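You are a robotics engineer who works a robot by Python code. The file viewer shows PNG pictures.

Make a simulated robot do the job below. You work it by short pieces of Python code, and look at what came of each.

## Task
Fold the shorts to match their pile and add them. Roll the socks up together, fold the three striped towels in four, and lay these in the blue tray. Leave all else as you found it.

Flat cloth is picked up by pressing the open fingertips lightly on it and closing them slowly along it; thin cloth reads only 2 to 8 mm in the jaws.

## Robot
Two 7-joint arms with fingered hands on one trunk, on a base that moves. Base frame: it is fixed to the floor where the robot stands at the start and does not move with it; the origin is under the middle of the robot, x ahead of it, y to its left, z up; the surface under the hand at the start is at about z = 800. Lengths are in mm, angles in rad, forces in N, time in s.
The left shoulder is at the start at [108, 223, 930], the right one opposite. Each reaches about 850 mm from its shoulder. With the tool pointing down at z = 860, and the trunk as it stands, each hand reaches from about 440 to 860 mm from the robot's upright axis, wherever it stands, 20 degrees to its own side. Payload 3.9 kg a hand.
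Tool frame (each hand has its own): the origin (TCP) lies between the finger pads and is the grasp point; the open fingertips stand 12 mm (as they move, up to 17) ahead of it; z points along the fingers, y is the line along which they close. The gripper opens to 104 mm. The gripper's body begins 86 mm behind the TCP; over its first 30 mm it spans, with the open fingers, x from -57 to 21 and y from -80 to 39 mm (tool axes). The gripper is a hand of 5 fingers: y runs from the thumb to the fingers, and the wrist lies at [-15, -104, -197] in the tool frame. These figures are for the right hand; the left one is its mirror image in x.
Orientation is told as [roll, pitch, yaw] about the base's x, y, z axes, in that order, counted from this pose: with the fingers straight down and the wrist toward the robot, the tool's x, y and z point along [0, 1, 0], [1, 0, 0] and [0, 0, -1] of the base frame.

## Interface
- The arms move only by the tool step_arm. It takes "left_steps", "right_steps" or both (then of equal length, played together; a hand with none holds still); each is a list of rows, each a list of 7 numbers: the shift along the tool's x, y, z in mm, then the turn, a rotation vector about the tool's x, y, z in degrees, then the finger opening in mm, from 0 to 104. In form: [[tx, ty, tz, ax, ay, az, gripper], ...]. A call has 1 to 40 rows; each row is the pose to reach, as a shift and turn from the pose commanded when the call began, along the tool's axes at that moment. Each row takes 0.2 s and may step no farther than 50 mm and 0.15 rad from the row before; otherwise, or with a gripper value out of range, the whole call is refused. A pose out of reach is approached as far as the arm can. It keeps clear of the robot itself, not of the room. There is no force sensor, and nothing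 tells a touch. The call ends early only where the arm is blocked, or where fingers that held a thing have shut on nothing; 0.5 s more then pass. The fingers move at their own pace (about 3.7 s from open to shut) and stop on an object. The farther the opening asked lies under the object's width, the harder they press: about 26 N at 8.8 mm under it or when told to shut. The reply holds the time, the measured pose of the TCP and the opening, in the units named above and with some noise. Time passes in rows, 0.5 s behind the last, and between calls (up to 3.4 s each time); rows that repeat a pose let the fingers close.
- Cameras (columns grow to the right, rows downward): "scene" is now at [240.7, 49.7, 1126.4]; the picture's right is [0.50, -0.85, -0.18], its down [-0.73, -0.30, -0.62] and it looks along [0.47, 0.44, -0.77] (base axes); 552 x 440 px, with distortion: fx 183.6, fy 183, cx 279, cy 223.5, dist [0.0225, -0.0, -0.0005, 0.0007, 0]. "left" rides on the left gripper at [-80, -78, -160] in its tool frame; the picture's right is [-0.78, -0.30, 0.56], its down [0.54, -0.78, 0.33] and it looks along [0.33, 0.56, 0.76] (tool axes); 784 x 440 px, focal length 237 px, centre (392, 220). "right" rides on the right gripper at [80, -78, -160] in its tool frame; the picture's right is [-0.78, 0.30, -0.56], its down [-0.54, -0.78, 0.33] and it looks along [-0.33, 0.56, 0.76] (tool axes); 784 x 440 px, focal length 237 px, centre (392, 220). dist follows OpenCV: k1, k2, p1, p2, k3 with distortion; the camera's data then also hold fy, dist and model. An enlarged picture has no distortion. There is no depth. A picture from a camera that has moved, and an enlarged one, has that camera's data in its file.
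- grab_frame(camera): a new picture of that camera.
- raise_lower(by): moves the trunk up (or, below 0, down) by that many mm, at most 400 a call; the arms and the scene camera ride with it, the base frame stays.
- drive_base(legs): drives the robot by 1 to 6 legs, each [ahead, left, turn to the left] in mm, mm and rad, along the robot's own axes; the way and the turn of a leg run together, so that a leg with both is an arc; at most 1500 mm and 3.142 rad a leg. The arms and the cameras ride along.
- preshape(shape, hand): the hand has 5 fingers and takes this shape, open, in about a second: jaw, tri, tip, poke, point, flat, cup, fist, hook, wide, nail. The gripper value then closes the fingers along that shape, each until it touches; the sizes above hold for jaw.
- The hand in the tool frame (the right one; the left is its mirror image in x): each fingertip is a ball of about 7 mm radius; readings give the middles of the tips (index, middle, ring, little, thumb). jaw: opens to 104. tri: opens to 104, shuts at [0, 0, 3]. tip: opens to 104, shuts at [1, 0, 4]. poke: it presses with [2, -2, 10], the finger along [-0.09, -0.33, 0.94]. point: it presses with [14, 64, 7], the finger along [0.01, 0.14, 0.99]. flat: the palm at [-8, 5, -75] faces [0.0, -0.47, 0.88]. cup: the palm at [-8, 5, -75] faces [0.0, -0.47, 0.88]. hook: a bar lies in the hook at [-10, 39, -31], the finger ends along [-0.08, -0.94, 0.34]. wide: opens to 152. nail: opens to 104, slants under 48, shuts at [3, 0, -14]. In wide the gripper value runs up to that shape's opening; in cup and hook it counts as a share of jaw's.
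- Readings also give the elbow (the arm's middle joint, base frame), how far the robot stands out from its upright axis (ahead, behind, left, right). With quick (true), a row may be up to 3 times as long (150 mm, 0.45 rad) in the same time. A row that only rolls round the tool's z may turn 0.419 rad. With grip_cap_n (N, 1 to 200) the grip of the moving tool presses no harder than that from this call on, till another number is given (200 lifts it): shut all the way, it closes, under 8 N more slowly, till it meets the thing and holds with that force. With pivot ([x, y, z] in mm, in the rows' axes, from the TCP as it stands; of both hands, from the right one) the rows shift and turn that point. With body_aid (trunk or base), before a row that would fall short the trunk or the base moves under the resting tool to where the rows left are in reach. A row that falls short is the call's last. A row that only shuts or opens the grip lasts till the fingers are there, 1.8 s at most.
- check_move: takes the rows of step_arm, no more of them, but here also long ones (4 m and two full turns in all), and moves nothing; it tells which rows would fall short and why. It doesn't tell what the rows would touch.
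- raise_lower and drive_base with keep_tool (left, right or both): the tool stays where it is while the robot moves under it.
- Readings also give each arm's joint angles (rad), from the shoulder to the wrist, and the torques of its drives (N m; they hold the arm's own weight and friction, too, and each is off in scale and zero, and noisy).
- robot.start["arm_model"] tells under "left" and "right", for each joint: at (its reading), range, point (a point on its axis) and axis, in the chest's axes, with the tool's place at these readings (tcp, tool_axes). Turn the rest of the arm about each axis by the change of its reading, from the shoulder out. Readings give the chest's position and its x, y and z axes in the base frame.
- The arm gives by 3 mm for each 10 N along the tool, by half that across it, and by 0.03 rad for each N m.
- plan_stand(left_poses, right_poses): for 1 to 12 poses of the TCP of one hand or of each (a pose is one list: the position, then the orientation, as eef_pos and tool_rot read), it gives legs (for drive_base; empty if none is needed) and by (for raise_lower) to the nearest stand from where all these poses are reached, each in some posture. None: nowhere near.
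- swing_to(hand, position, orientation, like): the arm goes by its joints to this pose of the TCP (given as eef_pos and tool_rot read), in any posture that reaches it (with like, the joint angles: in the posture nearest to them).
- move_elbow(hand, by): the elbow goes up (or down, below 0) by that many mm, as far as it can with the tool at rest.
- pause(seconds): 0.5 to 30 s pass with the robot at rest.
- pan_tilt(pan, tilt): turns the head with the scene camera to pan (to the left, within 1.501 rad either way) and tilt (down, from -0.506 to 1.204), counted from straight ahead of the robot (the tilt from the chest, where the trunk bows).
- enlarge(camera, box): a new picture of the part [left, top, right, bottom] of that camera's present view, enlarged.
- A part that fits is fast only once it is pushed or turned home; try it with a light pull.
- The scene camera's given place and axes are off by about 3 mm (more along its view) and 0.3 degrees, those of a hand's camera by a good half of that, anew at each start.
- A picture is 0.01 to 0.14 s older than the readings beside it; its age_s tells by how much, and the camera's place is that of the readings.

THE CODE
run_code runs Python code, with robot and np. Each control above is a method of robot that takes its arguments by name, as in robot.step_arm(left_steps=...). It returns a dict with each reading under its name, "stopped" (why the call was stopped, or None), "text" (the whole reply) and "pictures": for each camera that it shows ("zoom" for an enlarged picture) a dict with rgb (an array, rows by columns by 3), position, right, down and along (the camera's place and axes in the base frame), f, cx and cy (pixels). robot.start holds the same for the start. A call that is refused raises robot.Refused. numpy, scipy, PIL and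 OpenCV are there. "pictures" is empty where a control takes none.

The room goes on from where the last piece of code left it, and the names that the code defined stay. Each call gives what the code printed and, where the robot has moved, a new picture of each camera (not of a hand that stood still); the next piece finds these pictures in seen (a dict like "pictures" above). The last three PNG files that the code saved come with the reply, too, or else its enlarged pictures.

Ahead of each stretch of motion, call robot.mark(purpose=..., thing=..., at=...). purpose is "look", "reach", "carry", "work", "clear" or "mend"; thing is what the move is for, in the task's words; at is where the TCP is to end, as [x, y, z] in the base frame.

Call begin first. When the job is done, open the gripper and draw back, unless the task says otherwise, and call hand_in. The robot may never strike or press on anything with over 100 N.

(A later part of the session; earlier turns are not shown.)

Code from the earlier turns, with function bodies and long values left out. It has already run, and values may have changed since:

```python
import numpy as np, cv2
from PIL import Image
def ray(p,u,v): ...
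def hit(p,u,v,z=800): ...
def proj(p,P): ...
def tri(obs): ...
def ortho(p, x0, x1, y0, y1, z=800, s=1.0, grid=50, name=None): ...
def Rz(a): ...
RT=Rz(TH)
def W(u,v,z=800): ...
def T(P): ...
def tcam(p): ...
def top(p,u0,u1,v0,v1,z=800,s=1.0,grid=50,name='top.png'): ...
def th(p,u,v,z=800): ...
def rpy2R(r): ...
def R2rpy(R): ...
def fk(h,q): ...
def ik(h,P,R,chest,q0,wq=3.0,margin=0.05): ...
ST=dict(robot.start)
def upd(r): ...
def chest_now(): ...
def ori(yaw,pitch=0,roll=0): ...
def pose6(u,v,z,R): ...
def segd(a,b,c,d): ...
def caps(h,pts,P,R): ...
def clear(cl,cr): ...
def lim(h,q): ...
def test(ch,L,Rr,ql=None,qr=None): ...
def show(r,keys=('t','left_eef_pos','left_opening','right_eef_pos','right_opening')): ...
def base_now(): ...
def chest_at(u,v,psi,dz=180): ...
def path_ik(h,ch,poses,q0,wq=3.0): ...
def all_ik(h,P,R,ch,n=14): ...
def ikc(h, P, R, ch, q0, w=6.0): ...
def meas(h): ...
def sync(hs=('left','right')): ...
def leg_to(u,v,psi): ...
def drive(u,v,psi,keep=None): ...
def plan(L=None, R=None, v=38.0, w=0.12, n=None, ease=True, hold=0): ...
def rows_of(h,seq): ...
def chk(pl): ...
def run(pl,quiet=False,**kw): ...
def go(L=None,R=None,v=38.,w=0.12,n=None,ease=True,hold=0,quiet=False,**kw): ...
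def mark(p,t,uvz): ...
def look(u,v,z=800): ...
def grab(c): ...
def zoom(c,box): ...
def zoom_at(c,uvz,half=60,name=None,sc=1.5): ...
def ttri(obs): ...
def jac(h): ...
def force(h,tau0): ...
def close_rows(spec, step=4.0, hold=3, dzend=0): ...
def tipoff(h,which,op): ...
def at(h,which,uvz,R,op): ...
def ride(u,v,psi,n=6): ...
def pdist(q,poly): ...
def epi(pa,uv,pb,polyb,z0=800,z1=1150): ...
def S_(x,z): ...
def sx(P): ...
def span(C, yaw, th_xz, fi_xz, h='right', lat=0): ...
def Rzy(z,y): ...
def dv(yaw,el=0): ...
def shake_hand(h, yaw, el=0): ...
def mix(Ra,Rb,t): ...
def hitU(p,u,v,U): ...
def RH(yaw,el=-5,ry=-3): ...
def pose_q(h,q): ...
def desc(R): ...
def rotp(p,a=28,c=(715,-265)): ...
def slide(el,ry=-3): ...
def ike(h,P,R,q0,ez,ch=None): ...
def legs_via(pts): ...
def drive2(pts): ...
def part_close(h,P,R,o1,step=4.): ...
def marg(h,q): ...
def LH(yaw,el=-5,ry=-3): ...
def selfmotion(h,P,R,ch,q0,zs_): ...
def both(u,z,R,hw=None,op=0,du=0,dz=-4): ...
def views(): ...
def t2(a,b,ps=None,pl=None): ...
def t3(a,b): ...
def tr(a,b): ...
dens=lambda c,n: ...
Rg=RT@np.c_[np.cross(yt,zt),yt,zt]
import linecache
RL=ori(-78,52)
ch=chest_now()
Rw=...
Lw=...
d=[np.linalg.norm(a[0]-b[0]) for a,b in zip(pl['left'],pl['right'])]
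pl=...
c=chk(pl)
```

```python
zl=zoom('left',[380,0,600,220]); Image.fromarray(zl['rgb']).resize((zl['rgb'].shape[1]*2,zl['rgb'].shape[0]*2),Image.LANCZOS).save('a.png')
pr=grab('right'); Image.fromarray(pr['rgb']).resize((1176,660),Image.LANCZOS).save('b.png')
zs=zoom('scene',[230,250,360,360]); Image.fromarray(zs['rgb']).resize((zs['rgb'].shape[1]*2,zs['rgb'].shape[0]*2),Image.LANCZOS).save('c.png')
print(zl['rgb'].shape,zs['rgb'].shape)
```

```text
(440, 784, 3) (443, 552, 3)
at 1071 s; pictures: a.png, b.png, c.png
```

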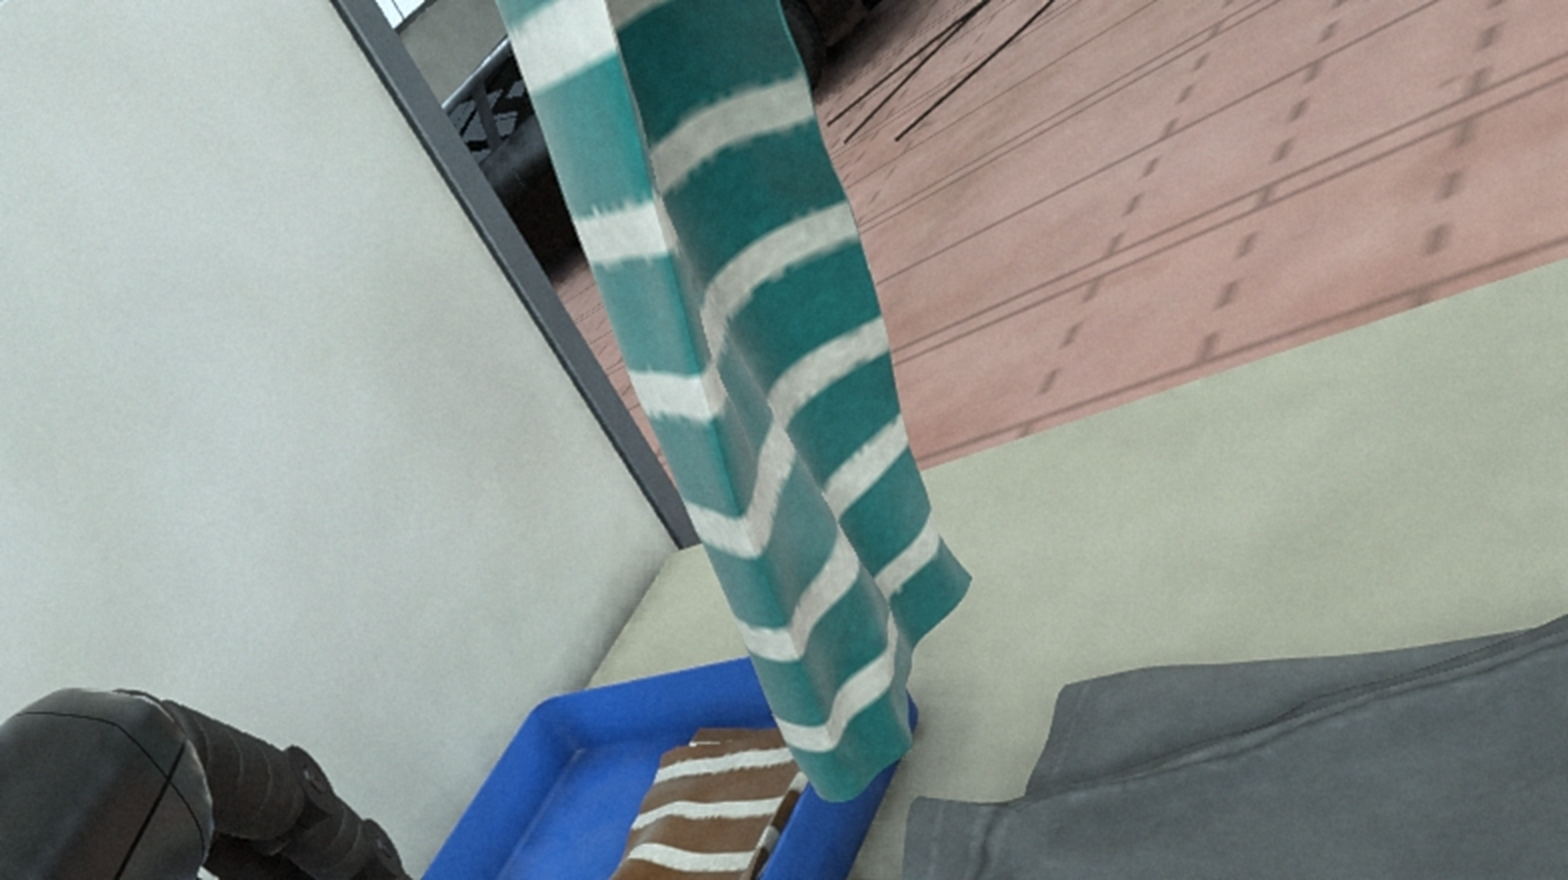

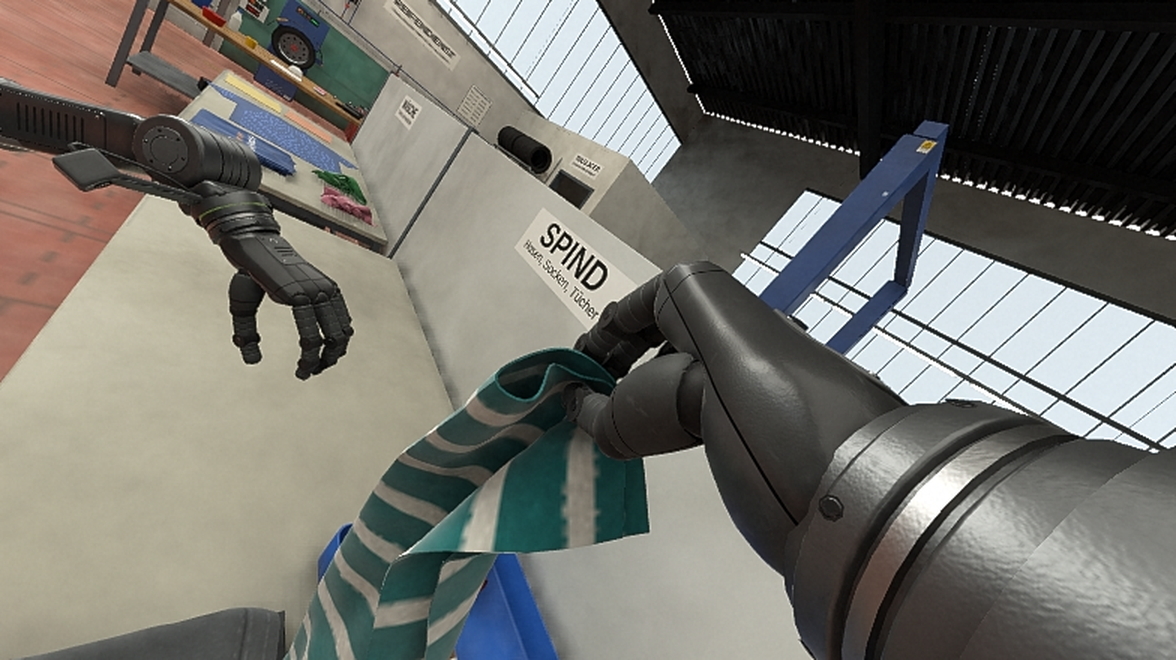

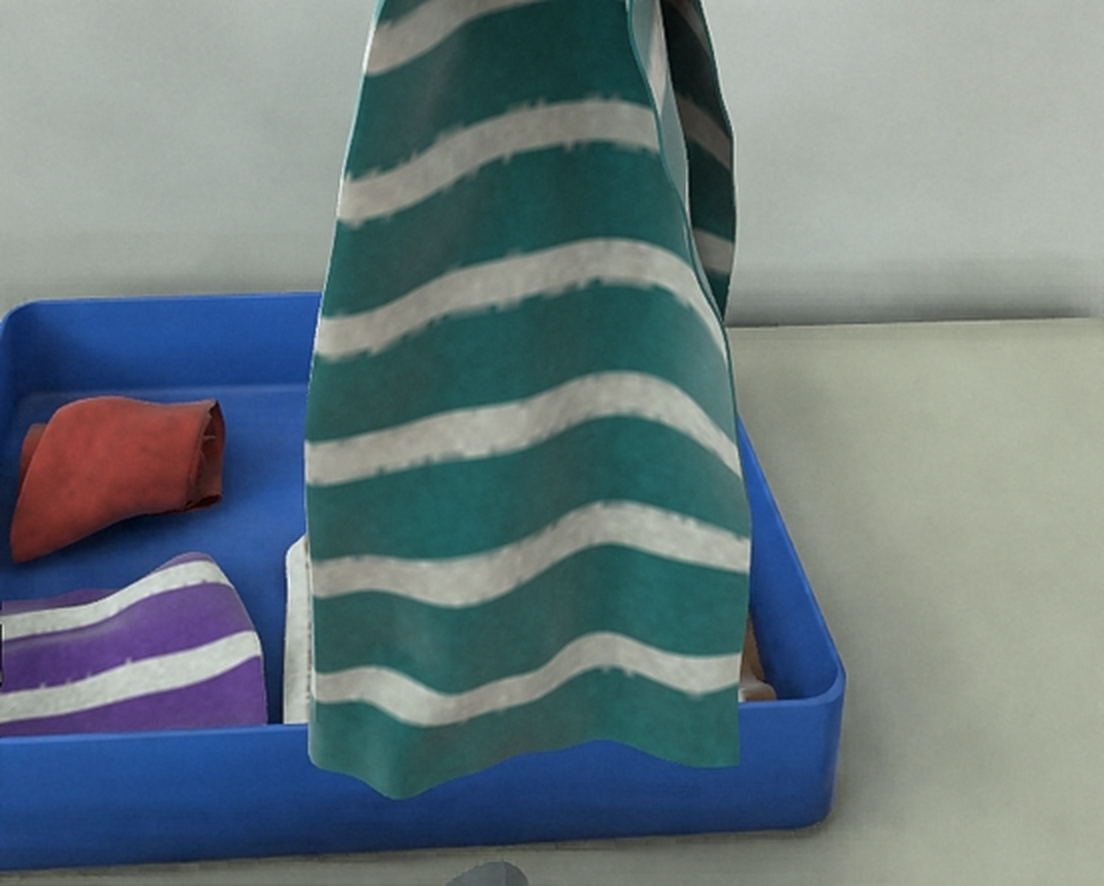

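```python
path=[((870,-800,1320),ori(90,25)),((870,-800,1260),ori(90,18)),((870,-900,1170),ori(90,5)),((870,-1000,1080),ori(90,5)),((870,-1010,1040),ori(90,5)),((870,-930,1010),ori(90,0)),((870,-860,930),ori(90,-10)),((870,-835,845),ori(90,-16))]
q00=np.array(ST['right_joint angles'])
for st in[(207,-760,16),(207,-700,16),(207,-800,16),(215,-760,8),(200,-800,25),(190,-850,35)]:
    ch=chest_at(*st); q=q00; out=[]
    for p,R in path:
        q,e,pts=ikc('right',W(*p),R,ch,q); out.append((round(e),marg('right',q)))
    print(st,out, np.round(q,2), T(pts[3]))
```

```text
(207, -760, 16) [(32, (0.11, 4)), (18, (0.12, 4)), (2, (0.2, 6)), (1, (0.26, 6)), (0, (0.32, 6)), (0, (0.51, 6)), (0, (0.64, 6)), (0, (0.71, 4))] [ 1.5  0.5 -1.5  0.7 -1.3  1.3  2. ] [  615.8 -1016.4  1095.6]
(207, -700, 16) [(36, (0.11, 4)), (20, (0.12, 4)), (8, (0.12, 6)), (9, (0.12, 6)), (6, (0.16, 6)), (0, (0.42, 6)), (0, (0.6, 6)), (0, (0.7, 6))] [ 1.5  0.6 -1.5  0.8 -1.3  1.3  2. ] [ 607.1 -997.1 1096.9]
(207, -800, 16) [(33, (0.11, 4)), (19, (0.12, 4)), (2, (0.26, 6)), (0, (0.34, 6)), (0, (0.4, 6)), (0, (0.55, 6)), (0, (0.66, 6)), (0, (0.63, 4))] [ 1.5  0.4 -1.5  0.7 -1.3  1.3  2.1] [  619.1 -1023.   1094.6]
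(215, -760, 8) [(48, (0.1, 4)), (34, (0.11, 4)), (17, (0.12, 4)), (9, (0.14, 4)), (6, (0.16, 4)), (0, (0.45, 6)), (0, (0.56, 4)), (0, (0.39, 4))] [ 1.5  0.2 -1.5  0.4 -1.3  1.4  1.9] [ 597.8 -974.  1094.4]
(200, -800, 25) [(15, (0.12, 4)), (2, (0.24, 4)), (0, (0.34, 6)), (0, (0.37, 6)), (0, (0.43, 6)), (0, (0.57, 6)), (0, (0.69, 6)), (0, (0.76, 6))] [ 1.5  0.7 -1.5  0.9 -1.3  1.2  2.2] [  638.  -1053.3  1096.7]
(190, -850, 35) [(2, (0.23, 4)), (0, (0.45, 6)), (0, (0.4, 6)), (0, (0.41, 6)), (0, (0.47, 6)), (0, (0.61, 6)), (0, (0.72, 7)), (0, (0.71, 7))] [ 1.5  0.9 -1.5  1.  -1.4  1.2  2.3] [  659.4 -1080.3  1097.5]
at 1071 s; pictures: none, as the robot has not moved
```

```python
import re
ks=[k for k in linecache.cache if re.match(r'code\d+$',k)]; ks.sort(key=lambda k:int(k[4:])); print(ks[-3:],len(ks))
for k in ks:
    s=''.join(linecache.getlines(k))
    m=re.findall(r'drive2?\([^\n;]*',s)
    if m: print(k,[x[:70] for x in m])
```

```text
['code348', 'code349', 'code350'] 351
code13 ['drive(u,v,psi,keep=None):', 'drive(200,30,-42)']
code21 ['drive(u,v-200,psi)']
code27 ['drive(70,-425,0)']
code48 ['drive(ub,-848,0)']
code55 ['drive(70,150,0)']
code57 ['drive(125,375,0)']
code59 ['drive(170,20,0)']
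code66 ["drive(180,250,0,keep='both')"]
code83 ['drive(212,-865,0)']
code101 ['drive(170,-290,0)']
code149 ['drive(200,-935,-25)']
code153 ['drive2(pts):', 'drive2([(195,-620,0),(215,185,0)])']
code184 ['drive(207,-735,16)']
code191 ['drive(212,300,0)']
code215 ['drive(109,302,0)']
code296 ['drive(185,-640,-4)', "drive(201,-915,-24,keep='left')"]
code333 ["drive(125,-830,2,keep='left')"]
at 1071 s; pictures: none, as the robot has not moved
```

```python
ride(195,-840,33)
mark('carry','teal striped towel',(800,-740,1350))
r=drive(195,-840,33)
look(830,-800,1080)
print(T(meas('right')[0]),np.round(RT.T@meas('right')[1],2))
pl=plan(R=[((800,-740,1350),ori(90,14))],v=22,w=0.08); print(len(pl['right'])); c=chk(pl)
if 'short' not in c['text']:
    r=run(pl)
    zoom_at('scene',(800,-740,1130),half=120,name='c.png',sc=2)
    zoom_at('right',(800,-740,1280),half=200,name='b.png',sc=1.5)
    zoom_at('left',(800,-740,1100),half=200,name='a.png',sc=1.5)
```

```text
[ 138.9 -838.3] [array([ 588.1, -553. , 1130.9]), array([ 668. , -855.8, 1385.6])]
[ 152.7 -841. ] [array([ 568.7, -509. , 1130.9]), array([ 680.7, -801.5, 1385.6])]
[ 166.8 -842.2] [array([ 544.6, -467.4, 1130.9]), array([ 687.4, -746.1, 1385.6])]
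[ 181.  -841.8] [array([ 516.3, -428.6, 1130.9]), array([ 688.2, -690.3, 1385.6])]
[ 195. -840.] [array([ 483.9, -393.1, 1130.9]), array([ 683. , -634.8, 1385.6])]
t=1073.3 | L [ 483.  -392.  1130.6] op 48.7 | R [ 683.1 -632.8 1385.4] op 7.3
base [ 195.3 -838.    33.2]
[ 682.6 -633.  1385.6] [[-1.  -0.  -0. ]
 [-0.   0.8  0.7]
 [-0.   0.7 -0.8]]
10
CHECK: every row is in reach
right fingertips at the last pose, as now bent (base frame): [[1013.0, -365.0, 1349.0], [1030.0, -359.0, 1350.0], [1048.0, -357.0, 1352.0], [1062.0, -351.0, 1364.0], [1024.0, -376.0, 1350.0]]
t=1078.4 | L [ 482.6 -392.5 1131. ] op 48.7 | R [ 799.5 -740.3 1350. ] op 7.3
    right meas-cmd [-0.5 -0.3  0. ] rot [-0.1  0.1 -0.1] q [2.452, 0.506, -2.014, 0.559, -0.478, 1.555, 2.377] elbow [  596.9 -1013.5  1344. ]
at 1083 s; pictures: scene, right, left, c.png, b.png, a.png
```

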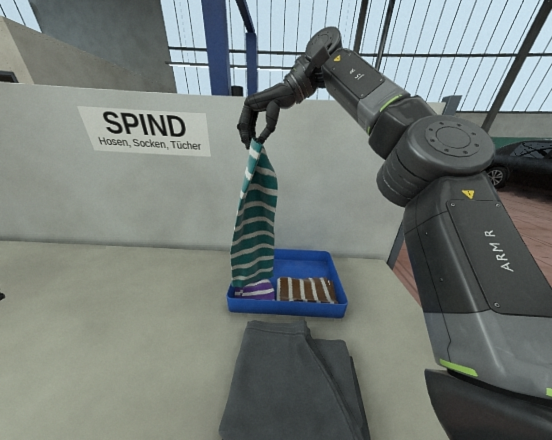

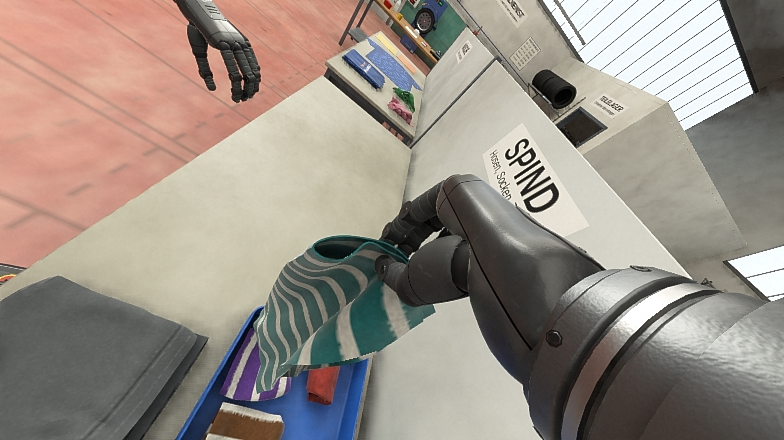

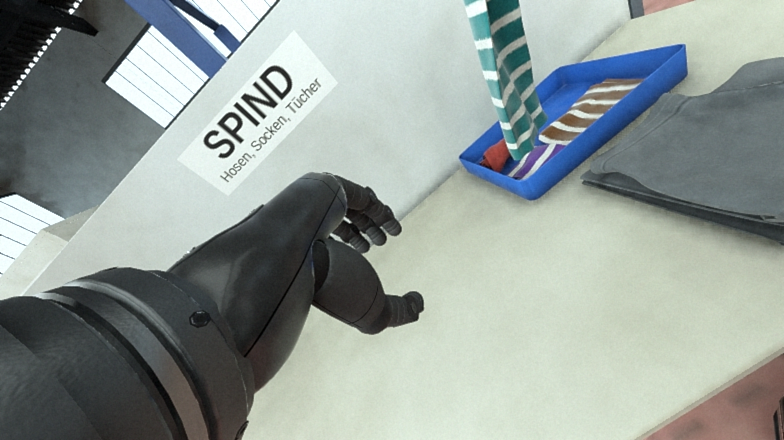

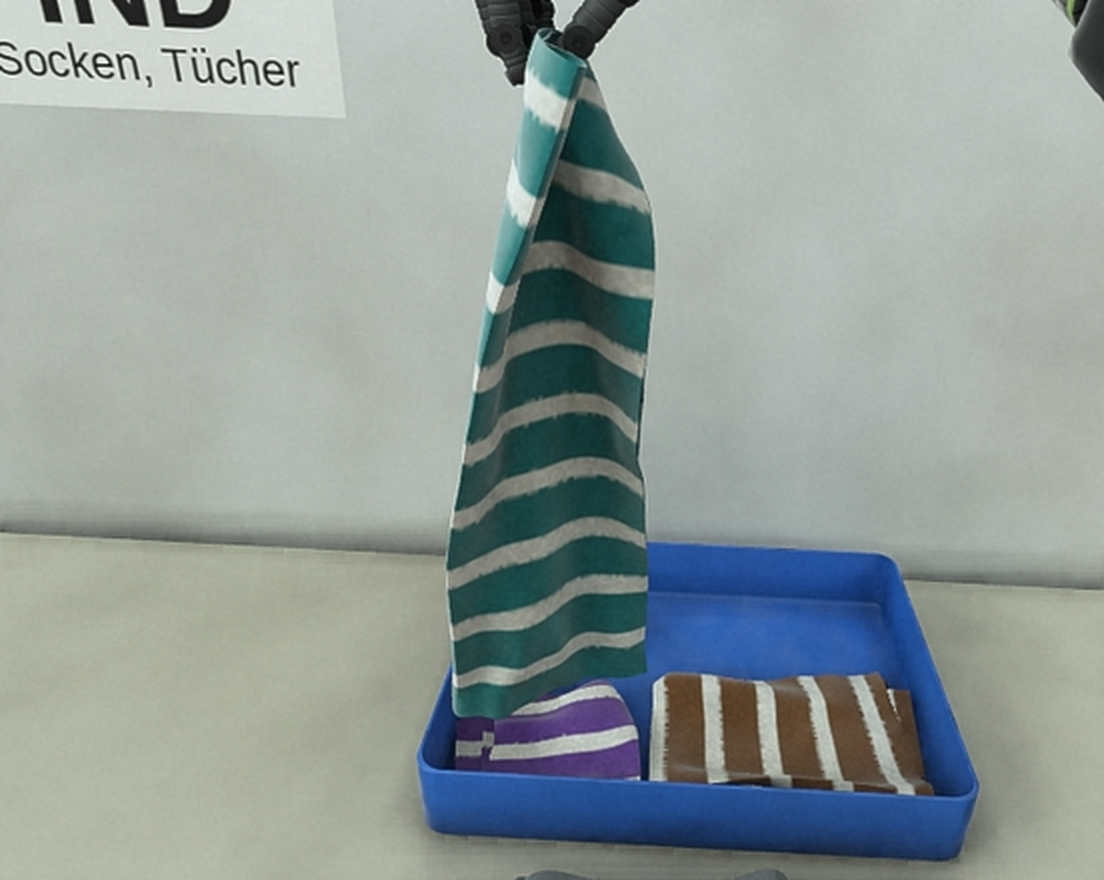

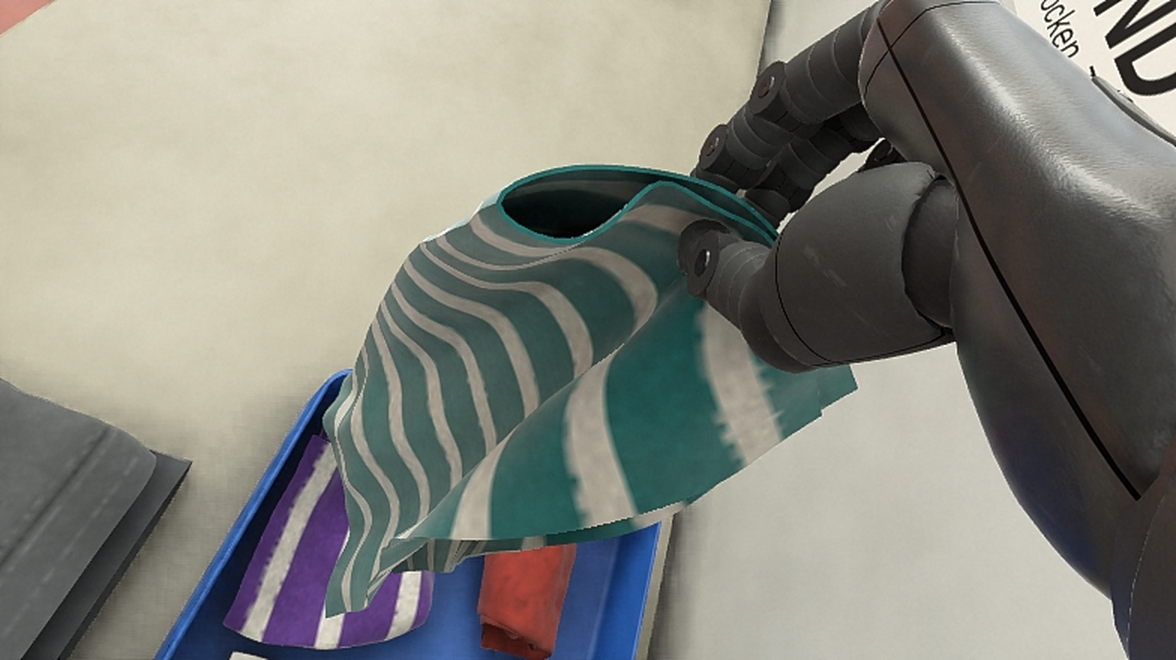

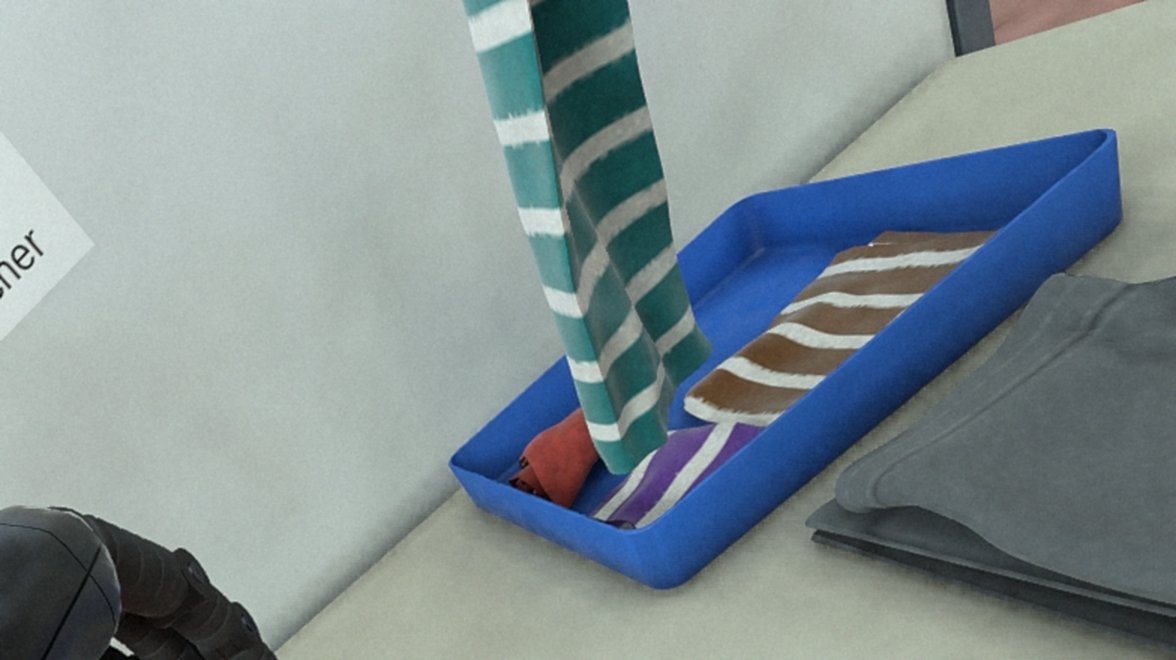

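```python
zs=zoom_at('scene',(800,-740,1130),half=120); zl=zoom_at('left',(800,-740,1100),half=200)
print('fold corner',ttri([(zs,456/2,716/2),(zl,622/1.5,473/1.5)]))
print('hem corner',ttri([(zs,646/2,672/2),(zl,710/1.5,355/1.5)]))
z2=zoom('scene',[215,235,360,330]); top(z2,740,1120,-1090,-600,z=815,s=2.4,name='a.png')
Image.fromarray(z2['rgb']).resize((z2['rgb'].shape[1]*2,z2['rgb'].shape[0]*2),Image.LANCZOS).save('c.png')
z3=zoom('right',[190,290,390,440]); Image.fromarray(z3['rgb']).resize((z3['rgb'].shape[1]*3//2,z3['rgb'].shape[0]*3//2),Image.LANCZOS).save('b.png')
```

```text
fold corner (array([ 787.9, -664.7,  909.3]), array([2.5, 2.5]))
hem corner (array([ 857.4, -803.4,  895.7]), array([0.5, 0.5]))
at 1083 s; pictures: a.png, c.png, b.png
```

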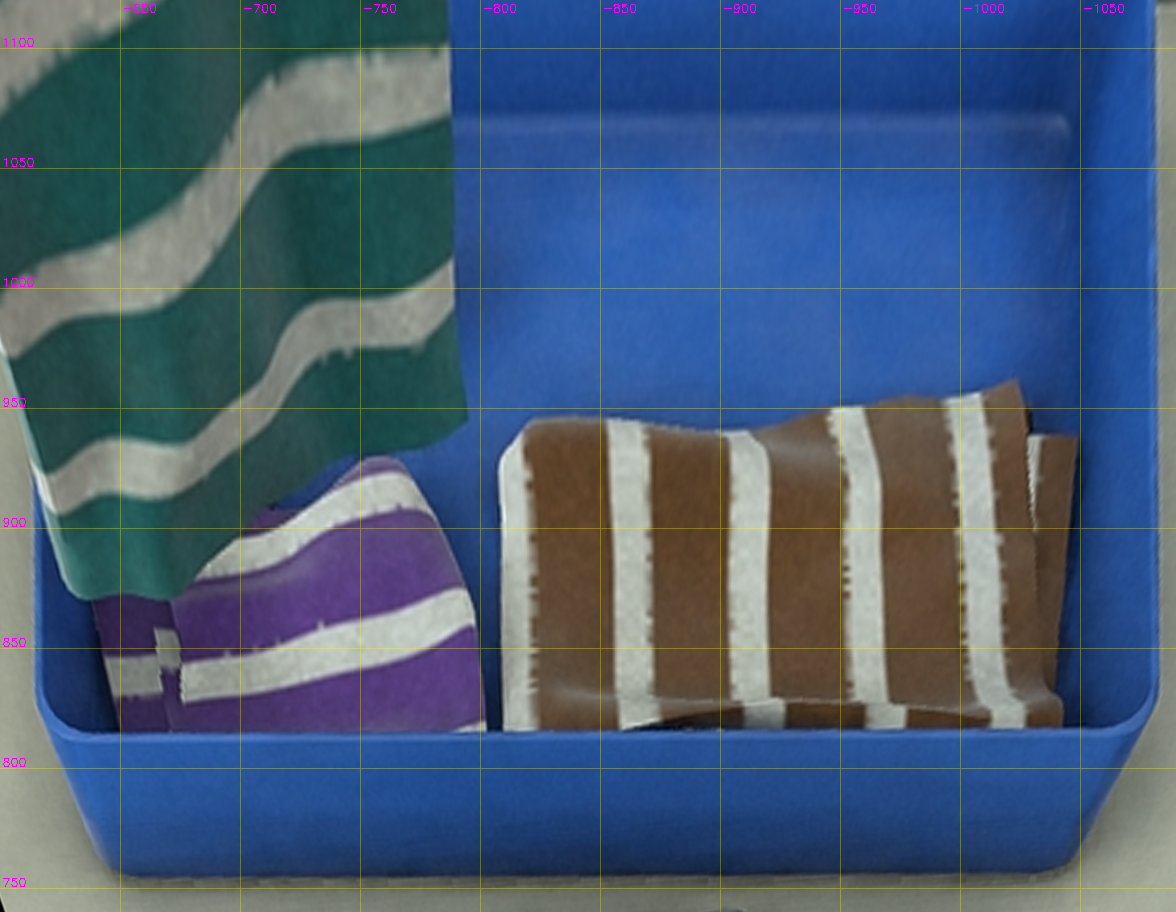

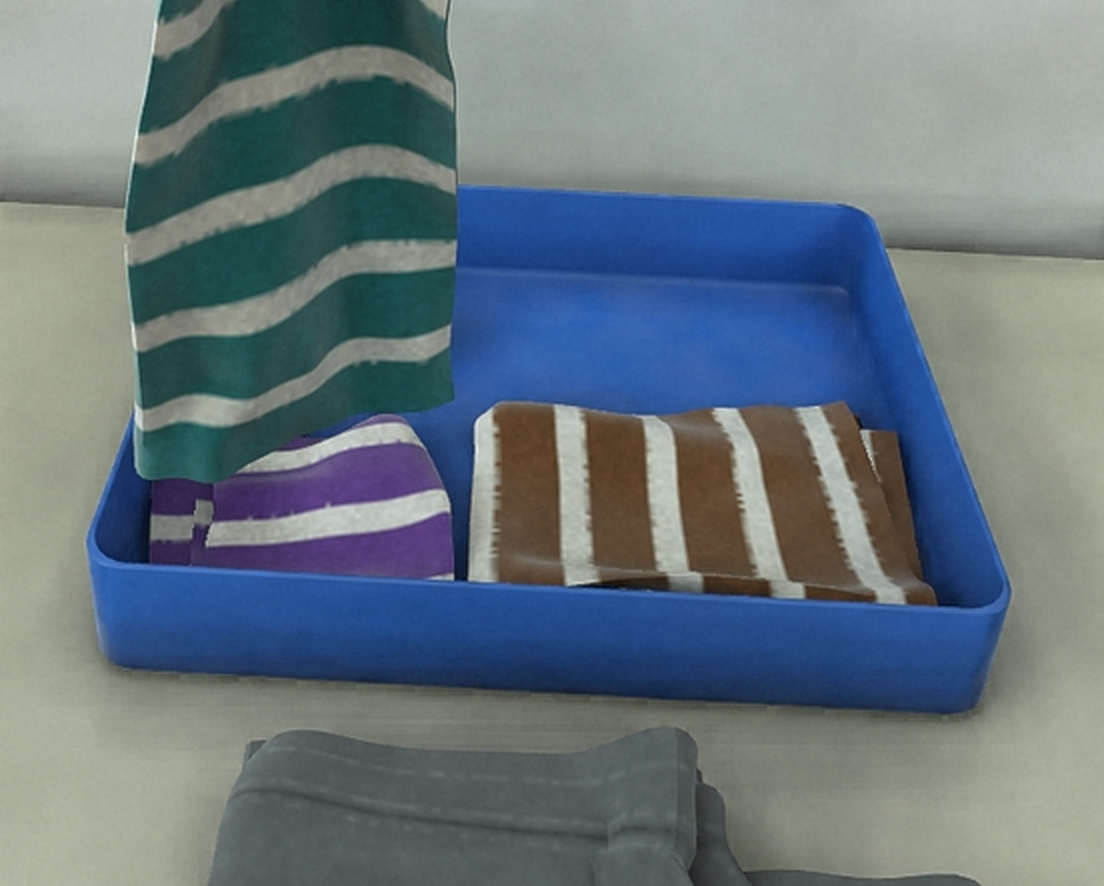

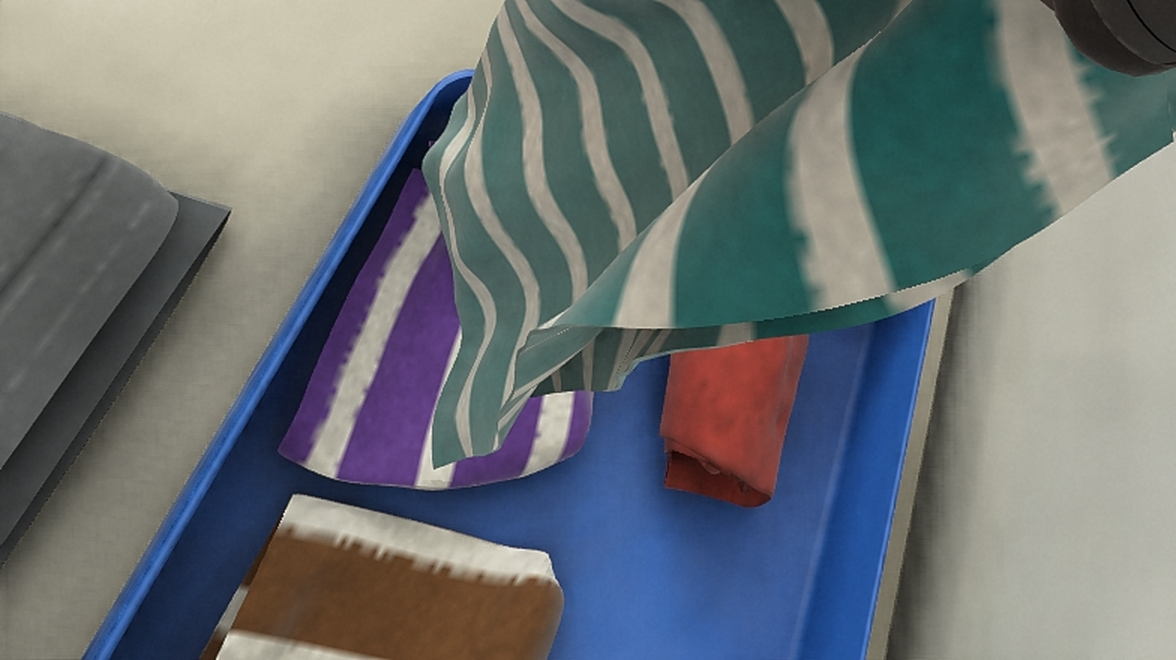

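```python
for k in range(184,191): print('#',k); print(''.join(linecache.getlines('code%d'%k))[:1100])
print('near hem',th(z3,435/1.5,467/1.5,898),'far hem',th(z3,620/1.5,385/1.5,905))
path=[((865,-1120,1320),ori(90,18)),((865,-1120,1230),ori(90,14)),((865,-1000,1170),ori(90,5)),((865,-880,1110),ori(90,0)),((865,-810,1060),ori(90,0)),((865,-880,1020),ori(90,10)),((865,-970,940),ori(90,20)),((865,-1010,845),ori(90,22))]
q00=np.array(ST['right_joint angles'])
for st,dz in[((195,-840,33),180),((195,-950,33),180),((195,-950,33),260),((195,-1000,33),180),((195,-950,42),180),((195,-1000,42),180),((195,-1000,42),240)]:
    ch=chest_at(*st,dz=dz); q=q00; out=[]
    for p,R in path:
        q,e,pts=ikc('right',W(*p),R,ch,q); out.append((round(e),marg('right',q)))
    print(st,dz,out, np.round(q,2), T(pts[3]))
print(ST['chest position'],chest_at(*base_now()))
```

```text
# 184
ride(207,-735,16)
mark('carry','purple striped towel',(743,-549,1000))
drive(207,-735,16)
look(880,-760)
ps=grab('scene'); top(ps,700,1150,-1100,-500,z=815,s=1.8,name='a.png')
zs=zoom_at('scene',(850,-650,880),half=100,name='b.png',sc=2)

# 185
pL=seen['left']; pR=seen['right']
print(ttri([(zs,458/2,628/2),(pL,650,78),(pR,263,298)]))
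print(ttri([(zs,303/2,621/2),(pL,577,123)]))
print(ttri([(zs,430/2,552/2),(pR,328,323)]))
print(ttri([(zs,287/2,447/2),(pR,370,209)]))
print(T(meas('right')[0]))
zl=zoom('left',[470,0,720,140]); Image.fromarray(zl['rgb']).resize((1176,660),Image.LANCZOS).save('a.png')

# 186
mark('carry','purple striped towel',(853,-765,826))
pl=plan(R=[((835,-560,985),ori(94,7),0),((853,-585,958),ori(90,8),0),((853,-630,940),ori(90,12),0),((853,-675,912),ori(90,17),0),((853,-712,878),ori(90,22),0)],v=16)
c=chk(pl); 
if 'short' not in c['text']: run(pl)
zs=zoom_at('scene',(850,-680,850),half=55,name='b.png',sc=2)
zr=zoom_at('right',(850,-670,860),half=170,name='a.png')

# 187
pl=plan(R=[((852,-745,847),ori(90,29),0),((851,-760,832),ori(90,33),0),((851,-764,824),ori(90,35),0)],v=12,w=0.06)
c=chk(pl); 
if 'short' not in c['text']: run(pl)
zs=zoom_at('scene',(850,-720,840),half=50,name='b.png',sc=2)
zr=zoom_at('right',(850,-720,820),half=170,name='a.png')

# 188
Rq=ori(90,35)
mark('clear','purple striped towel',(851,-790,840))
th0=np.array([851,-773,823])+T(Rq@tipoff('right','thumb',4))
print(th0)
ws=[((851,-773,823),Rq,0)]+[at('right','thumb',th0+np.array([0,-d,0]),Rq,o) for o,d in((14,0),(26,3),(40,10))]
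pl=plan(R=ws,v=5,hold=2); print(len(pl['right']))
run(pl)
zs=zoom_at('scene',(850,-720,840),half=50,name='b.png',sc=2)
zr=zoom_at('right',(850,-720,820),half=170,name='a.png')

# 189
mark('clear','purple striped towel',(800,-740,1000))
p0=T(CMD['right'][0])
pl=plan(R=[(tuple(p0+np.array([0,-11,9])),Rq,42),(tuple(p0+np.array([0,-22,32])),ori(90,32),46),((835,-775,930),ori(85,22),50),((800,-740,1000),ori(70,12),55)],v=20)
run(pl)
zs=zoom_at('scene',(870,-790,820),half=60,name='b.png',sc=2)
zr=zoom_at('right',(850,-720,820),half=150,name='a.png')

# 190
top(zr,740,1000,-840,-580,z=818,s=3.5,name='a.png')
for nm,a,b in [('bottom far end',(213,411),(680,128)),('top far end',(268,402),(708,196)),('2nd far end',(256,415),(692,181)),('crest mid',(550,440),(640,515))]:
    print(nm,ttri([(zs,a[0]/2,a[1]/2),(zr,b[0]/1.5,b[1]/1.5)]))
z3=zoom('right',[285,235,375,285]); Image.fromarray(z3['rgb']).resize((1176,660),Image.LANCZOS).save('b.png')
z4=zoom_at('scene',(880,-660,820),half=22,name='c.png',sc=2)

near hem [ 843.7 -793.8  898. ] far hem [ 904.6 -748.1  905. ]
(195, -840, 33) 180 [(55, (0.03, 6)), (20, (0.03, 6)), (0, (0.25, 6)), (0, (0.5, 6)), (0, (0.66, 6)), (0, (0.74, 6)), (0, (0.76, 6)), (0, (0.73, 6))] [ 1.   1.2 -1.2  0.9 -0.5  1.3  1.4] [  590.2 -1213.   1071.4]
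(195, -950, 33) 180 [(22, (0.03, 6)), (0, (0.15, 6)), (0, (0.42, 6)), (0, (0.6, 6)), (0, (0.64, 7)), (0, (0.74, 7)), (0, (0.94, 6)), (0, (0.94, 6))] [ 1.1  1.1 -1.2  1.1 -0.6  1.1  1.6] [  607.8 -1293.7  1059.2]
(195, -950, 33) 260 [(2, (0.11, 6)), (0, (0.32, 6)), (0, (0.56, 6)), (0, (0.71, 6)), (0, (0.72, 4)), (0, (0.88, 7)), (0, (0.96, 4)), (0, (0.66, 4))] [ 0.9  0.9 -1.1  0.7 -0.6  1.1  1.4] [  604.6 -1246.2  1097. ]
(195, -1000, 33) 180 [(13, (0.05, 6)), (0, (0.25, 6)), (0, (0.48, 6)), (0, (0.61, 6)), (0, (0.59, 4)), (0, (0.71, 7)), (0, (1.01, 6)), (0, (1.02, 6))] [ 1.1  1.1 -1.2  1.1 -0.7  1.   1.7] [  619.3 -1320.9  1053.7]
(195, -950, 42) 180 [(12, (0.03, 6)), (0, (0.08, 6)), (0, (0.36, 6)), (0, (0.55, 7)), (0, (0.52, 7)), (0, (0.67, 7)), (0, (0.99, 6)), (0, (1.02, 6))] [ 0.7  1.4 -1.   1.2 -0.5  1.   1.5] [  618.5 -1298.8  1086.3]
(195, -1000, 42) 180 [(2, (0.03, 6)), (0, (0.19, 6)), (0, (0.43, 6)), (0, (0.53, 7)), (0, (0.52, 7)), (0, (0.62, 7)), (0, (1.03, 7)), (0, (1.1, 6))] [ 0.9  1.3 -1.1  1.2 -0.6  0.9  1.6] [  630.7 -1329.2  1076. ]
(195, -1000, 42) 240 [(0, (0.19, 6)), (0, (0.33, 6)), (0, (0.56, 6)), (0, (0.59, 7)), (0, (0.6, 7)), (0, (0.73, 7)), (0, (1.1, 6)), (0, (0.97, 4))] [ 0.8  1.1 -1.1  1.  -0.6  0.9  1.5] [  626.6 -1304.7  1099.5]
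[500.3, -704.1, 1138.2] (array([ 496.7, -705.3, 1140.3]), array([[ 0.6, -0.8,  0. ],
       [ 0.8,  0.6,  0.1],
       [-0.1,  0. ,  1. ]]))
at 1083 s; pictures: none, as the robot has not moved
```

```python
ride(195,-1000,36)
mark('carry','teal striped towel',(870,-1150,1265))
r=drive(195,-1000,36)
r=robot.raise_lower(by=60,keep_tool='right'); upd(r); show(r); sync()
look(850,-950,950)
print(T(meas('right')[0]),T(meas('left')[0]))
pl=plan(R=[((835,-1040,1345),ori(90,16)),((862,-1150,1330),ori(90,20)),((870,-1155,1266),ori(90,14))],v=22,w=0.08); print(len(pl['right'])); c=chk(pl)
if 'short' not in c['text']:
    r=run(pl)
    zoom_at('scene',(850,-1080,950),half=100,name='c.png',sc=2)
    zoom_at('left',(850,-1080,950),half=120,name='a.png',sc=1.5)
```

```text
[ 194.7 -870.3] [array([ 477.5, -422.1, 1131. ]), array([ 797.8, -766.7, 1350. ])]
[ 194.3 -902.8] [array([ 472.6, -451.8, 1131. ]), array([ 796.3, -793.2, 1350. ])]
[ 194.2 -935.2] [array([ 468.1, -481.5, 1131. ]), array([ 795.1, -819.7, 1350. ])]
[ 194.4 -967.6] [array([ 463.8, -511.2, 1131. ]), array([ 794.2, -846.2, 1350. ])]
[  195. -1000.] [array([ 459.9, -541. , 1131. ]), array([ 793.5, -872.7, 1350. ])]
t=1085.5 | L [ 461.  -540.9 1131. ] op 48.7 | R [ 794.6 -872.9 1350.3] op 7.3
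base [  194.9 -1005.2    36.2]
t=1087.5 | L [ 461.2 -540.2 1190.3] op 48.7 | R [ 795.3 -872.4 1348.9] op 7.3
[ 794.7 -872.8 1349.9] [ 460.9 -540.7 1191. ]
20
CHECK: every row is in reach
right fingertips at the last pose, as now bent (base frame): [[1238.0, -721.0, 1266.0], [1255.0, -714.0, 1267.0], [1273.0, -712.0, 1268.0], [1287.0, -707.0, 1281.0], [1249.0, -732.0, 1266.0]]
t=1094.8 | L [ 461.3 -542.  1191.4] op 48.7 | R [  869.1 -1155.7  1267.6] op 7.3
    right meas-cmd [-0.9 -0.7  1.6] rot [0.3 0.  0.1] q [2.416, 1.087, -2.11, 0.698, -0.613, 1.707, 1.976] elbow [  604.9 -1327.2  1314. ]
at 1098 s; pictures: scene, right, left, c.png, a.png
```

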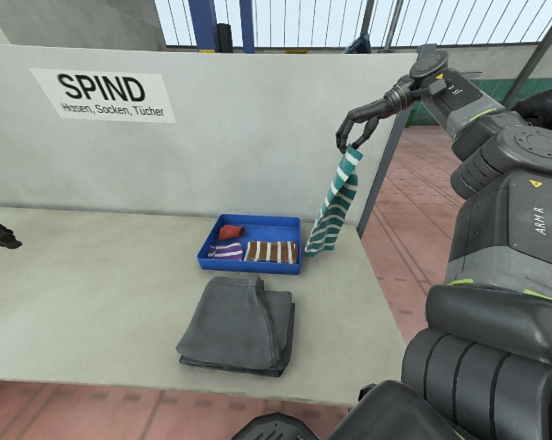

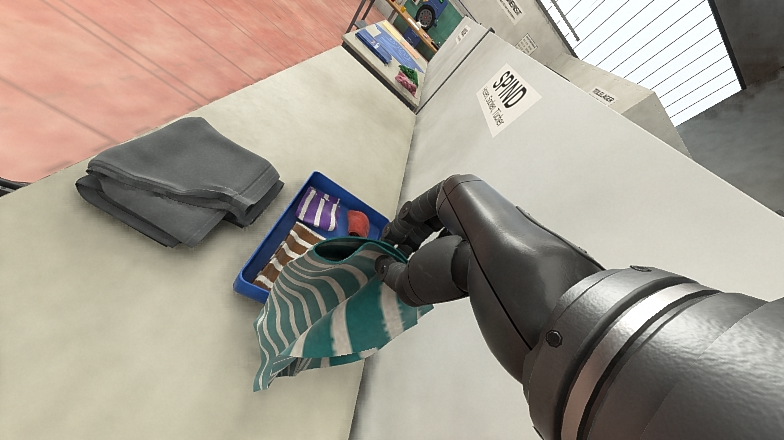

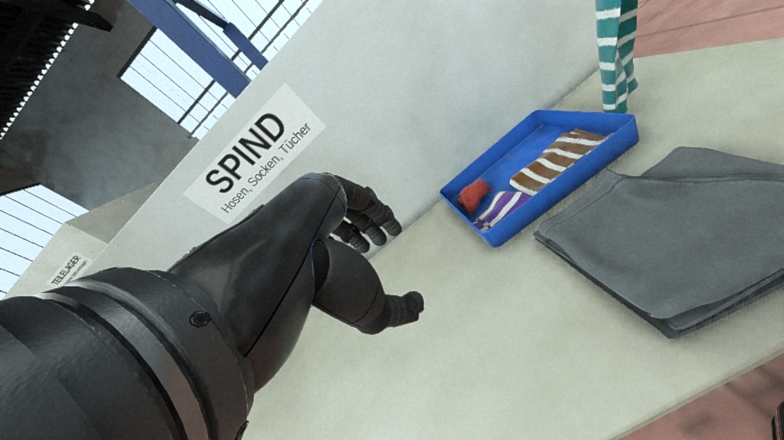

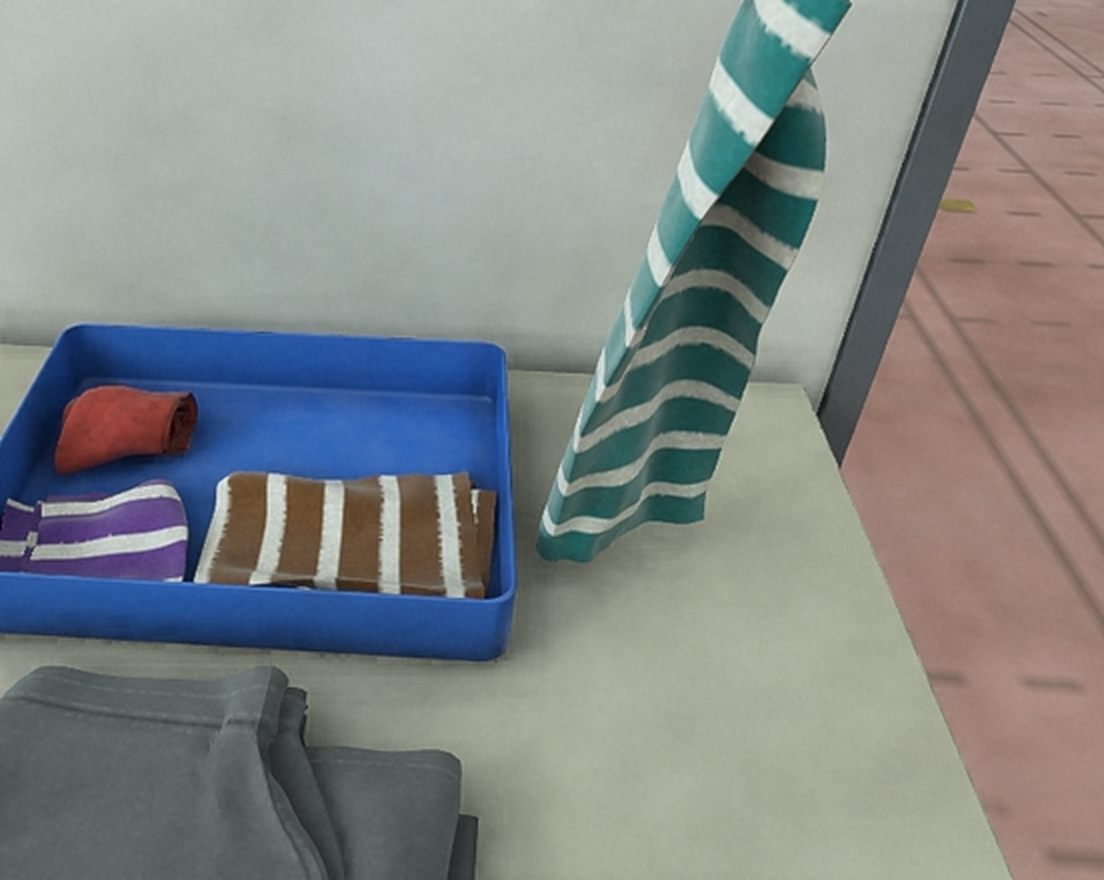

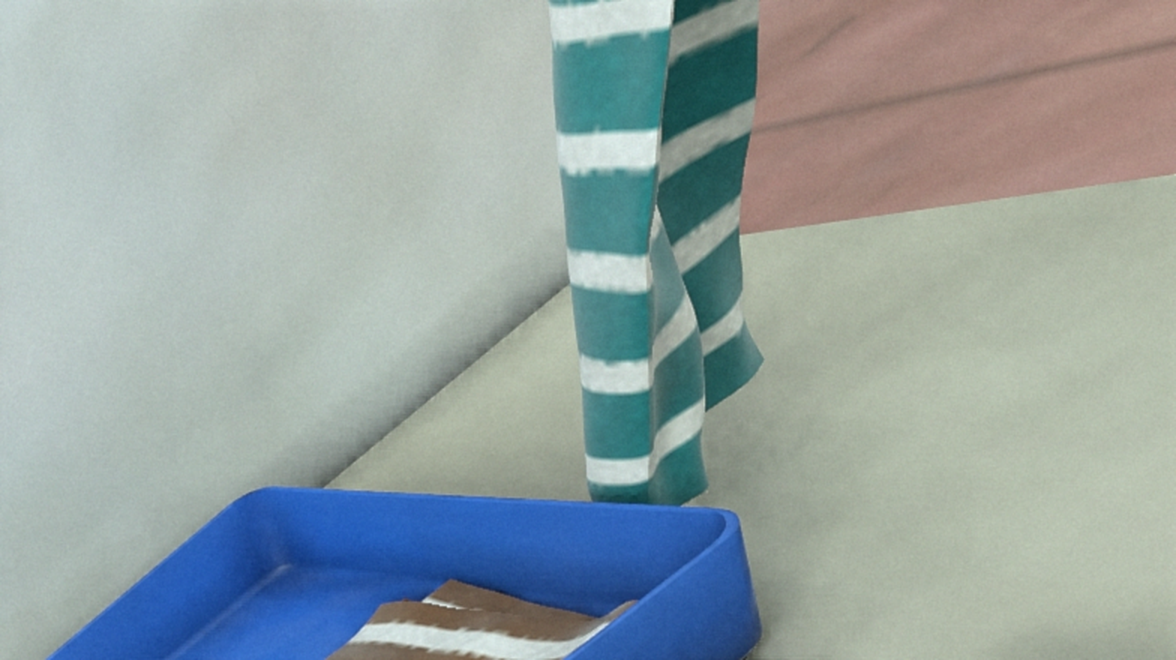

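```python
mark('work','teal striped towel',(872,-870,1130))
pl=plan(R=[((870,-1115,1240),ori(90,10)),((872,-1030,1220),ori(90,4)),((872,-935,1178),ori(90,-3)),((872,-870,1130),ori(90,-6))],v=18,w=0.08); print(len(pl['right'])); c=chk(pl)
if 'short' not in c['text']:
    r=run(pl)
    zoom_at('scene',(850,-980,950),half=90,name='c.png',sc=2)
    zoom_at('left',(850,-980,930),half=130,name='a.png',sc=1.5)
    zoom_at('right',(870,-1000,900),half=200,name='b.png',sc=1.5)
```

```text
22
CHECK: every row is in reach
right fingertips at the last pose, as now bent (base frame): [[1130.0, -458.0, 1127.0], [1147.0, -451.0, 1128.0], [1164.0, -448.0, 1131.0], [1176.0, -439.0, 1143.0], [1141.0, -468.0, 1132.0]]
t=1103.8 | L [ 460.7 -540.5 1191. ] op 48.7 | R [ 871.  -870.  1131.8] op 7.3
    right meas-cmd [-1.  -0.   1.8] rot [-0.  -0.   0.1] q [2.04, 0.546, -2.159, 0.738, -0.653, 1.278, 2.243] elbow [  647.4 -1141.1  1313. ]
at 1104 s; pictures: scene, right, c.png, a.png, b.png
```

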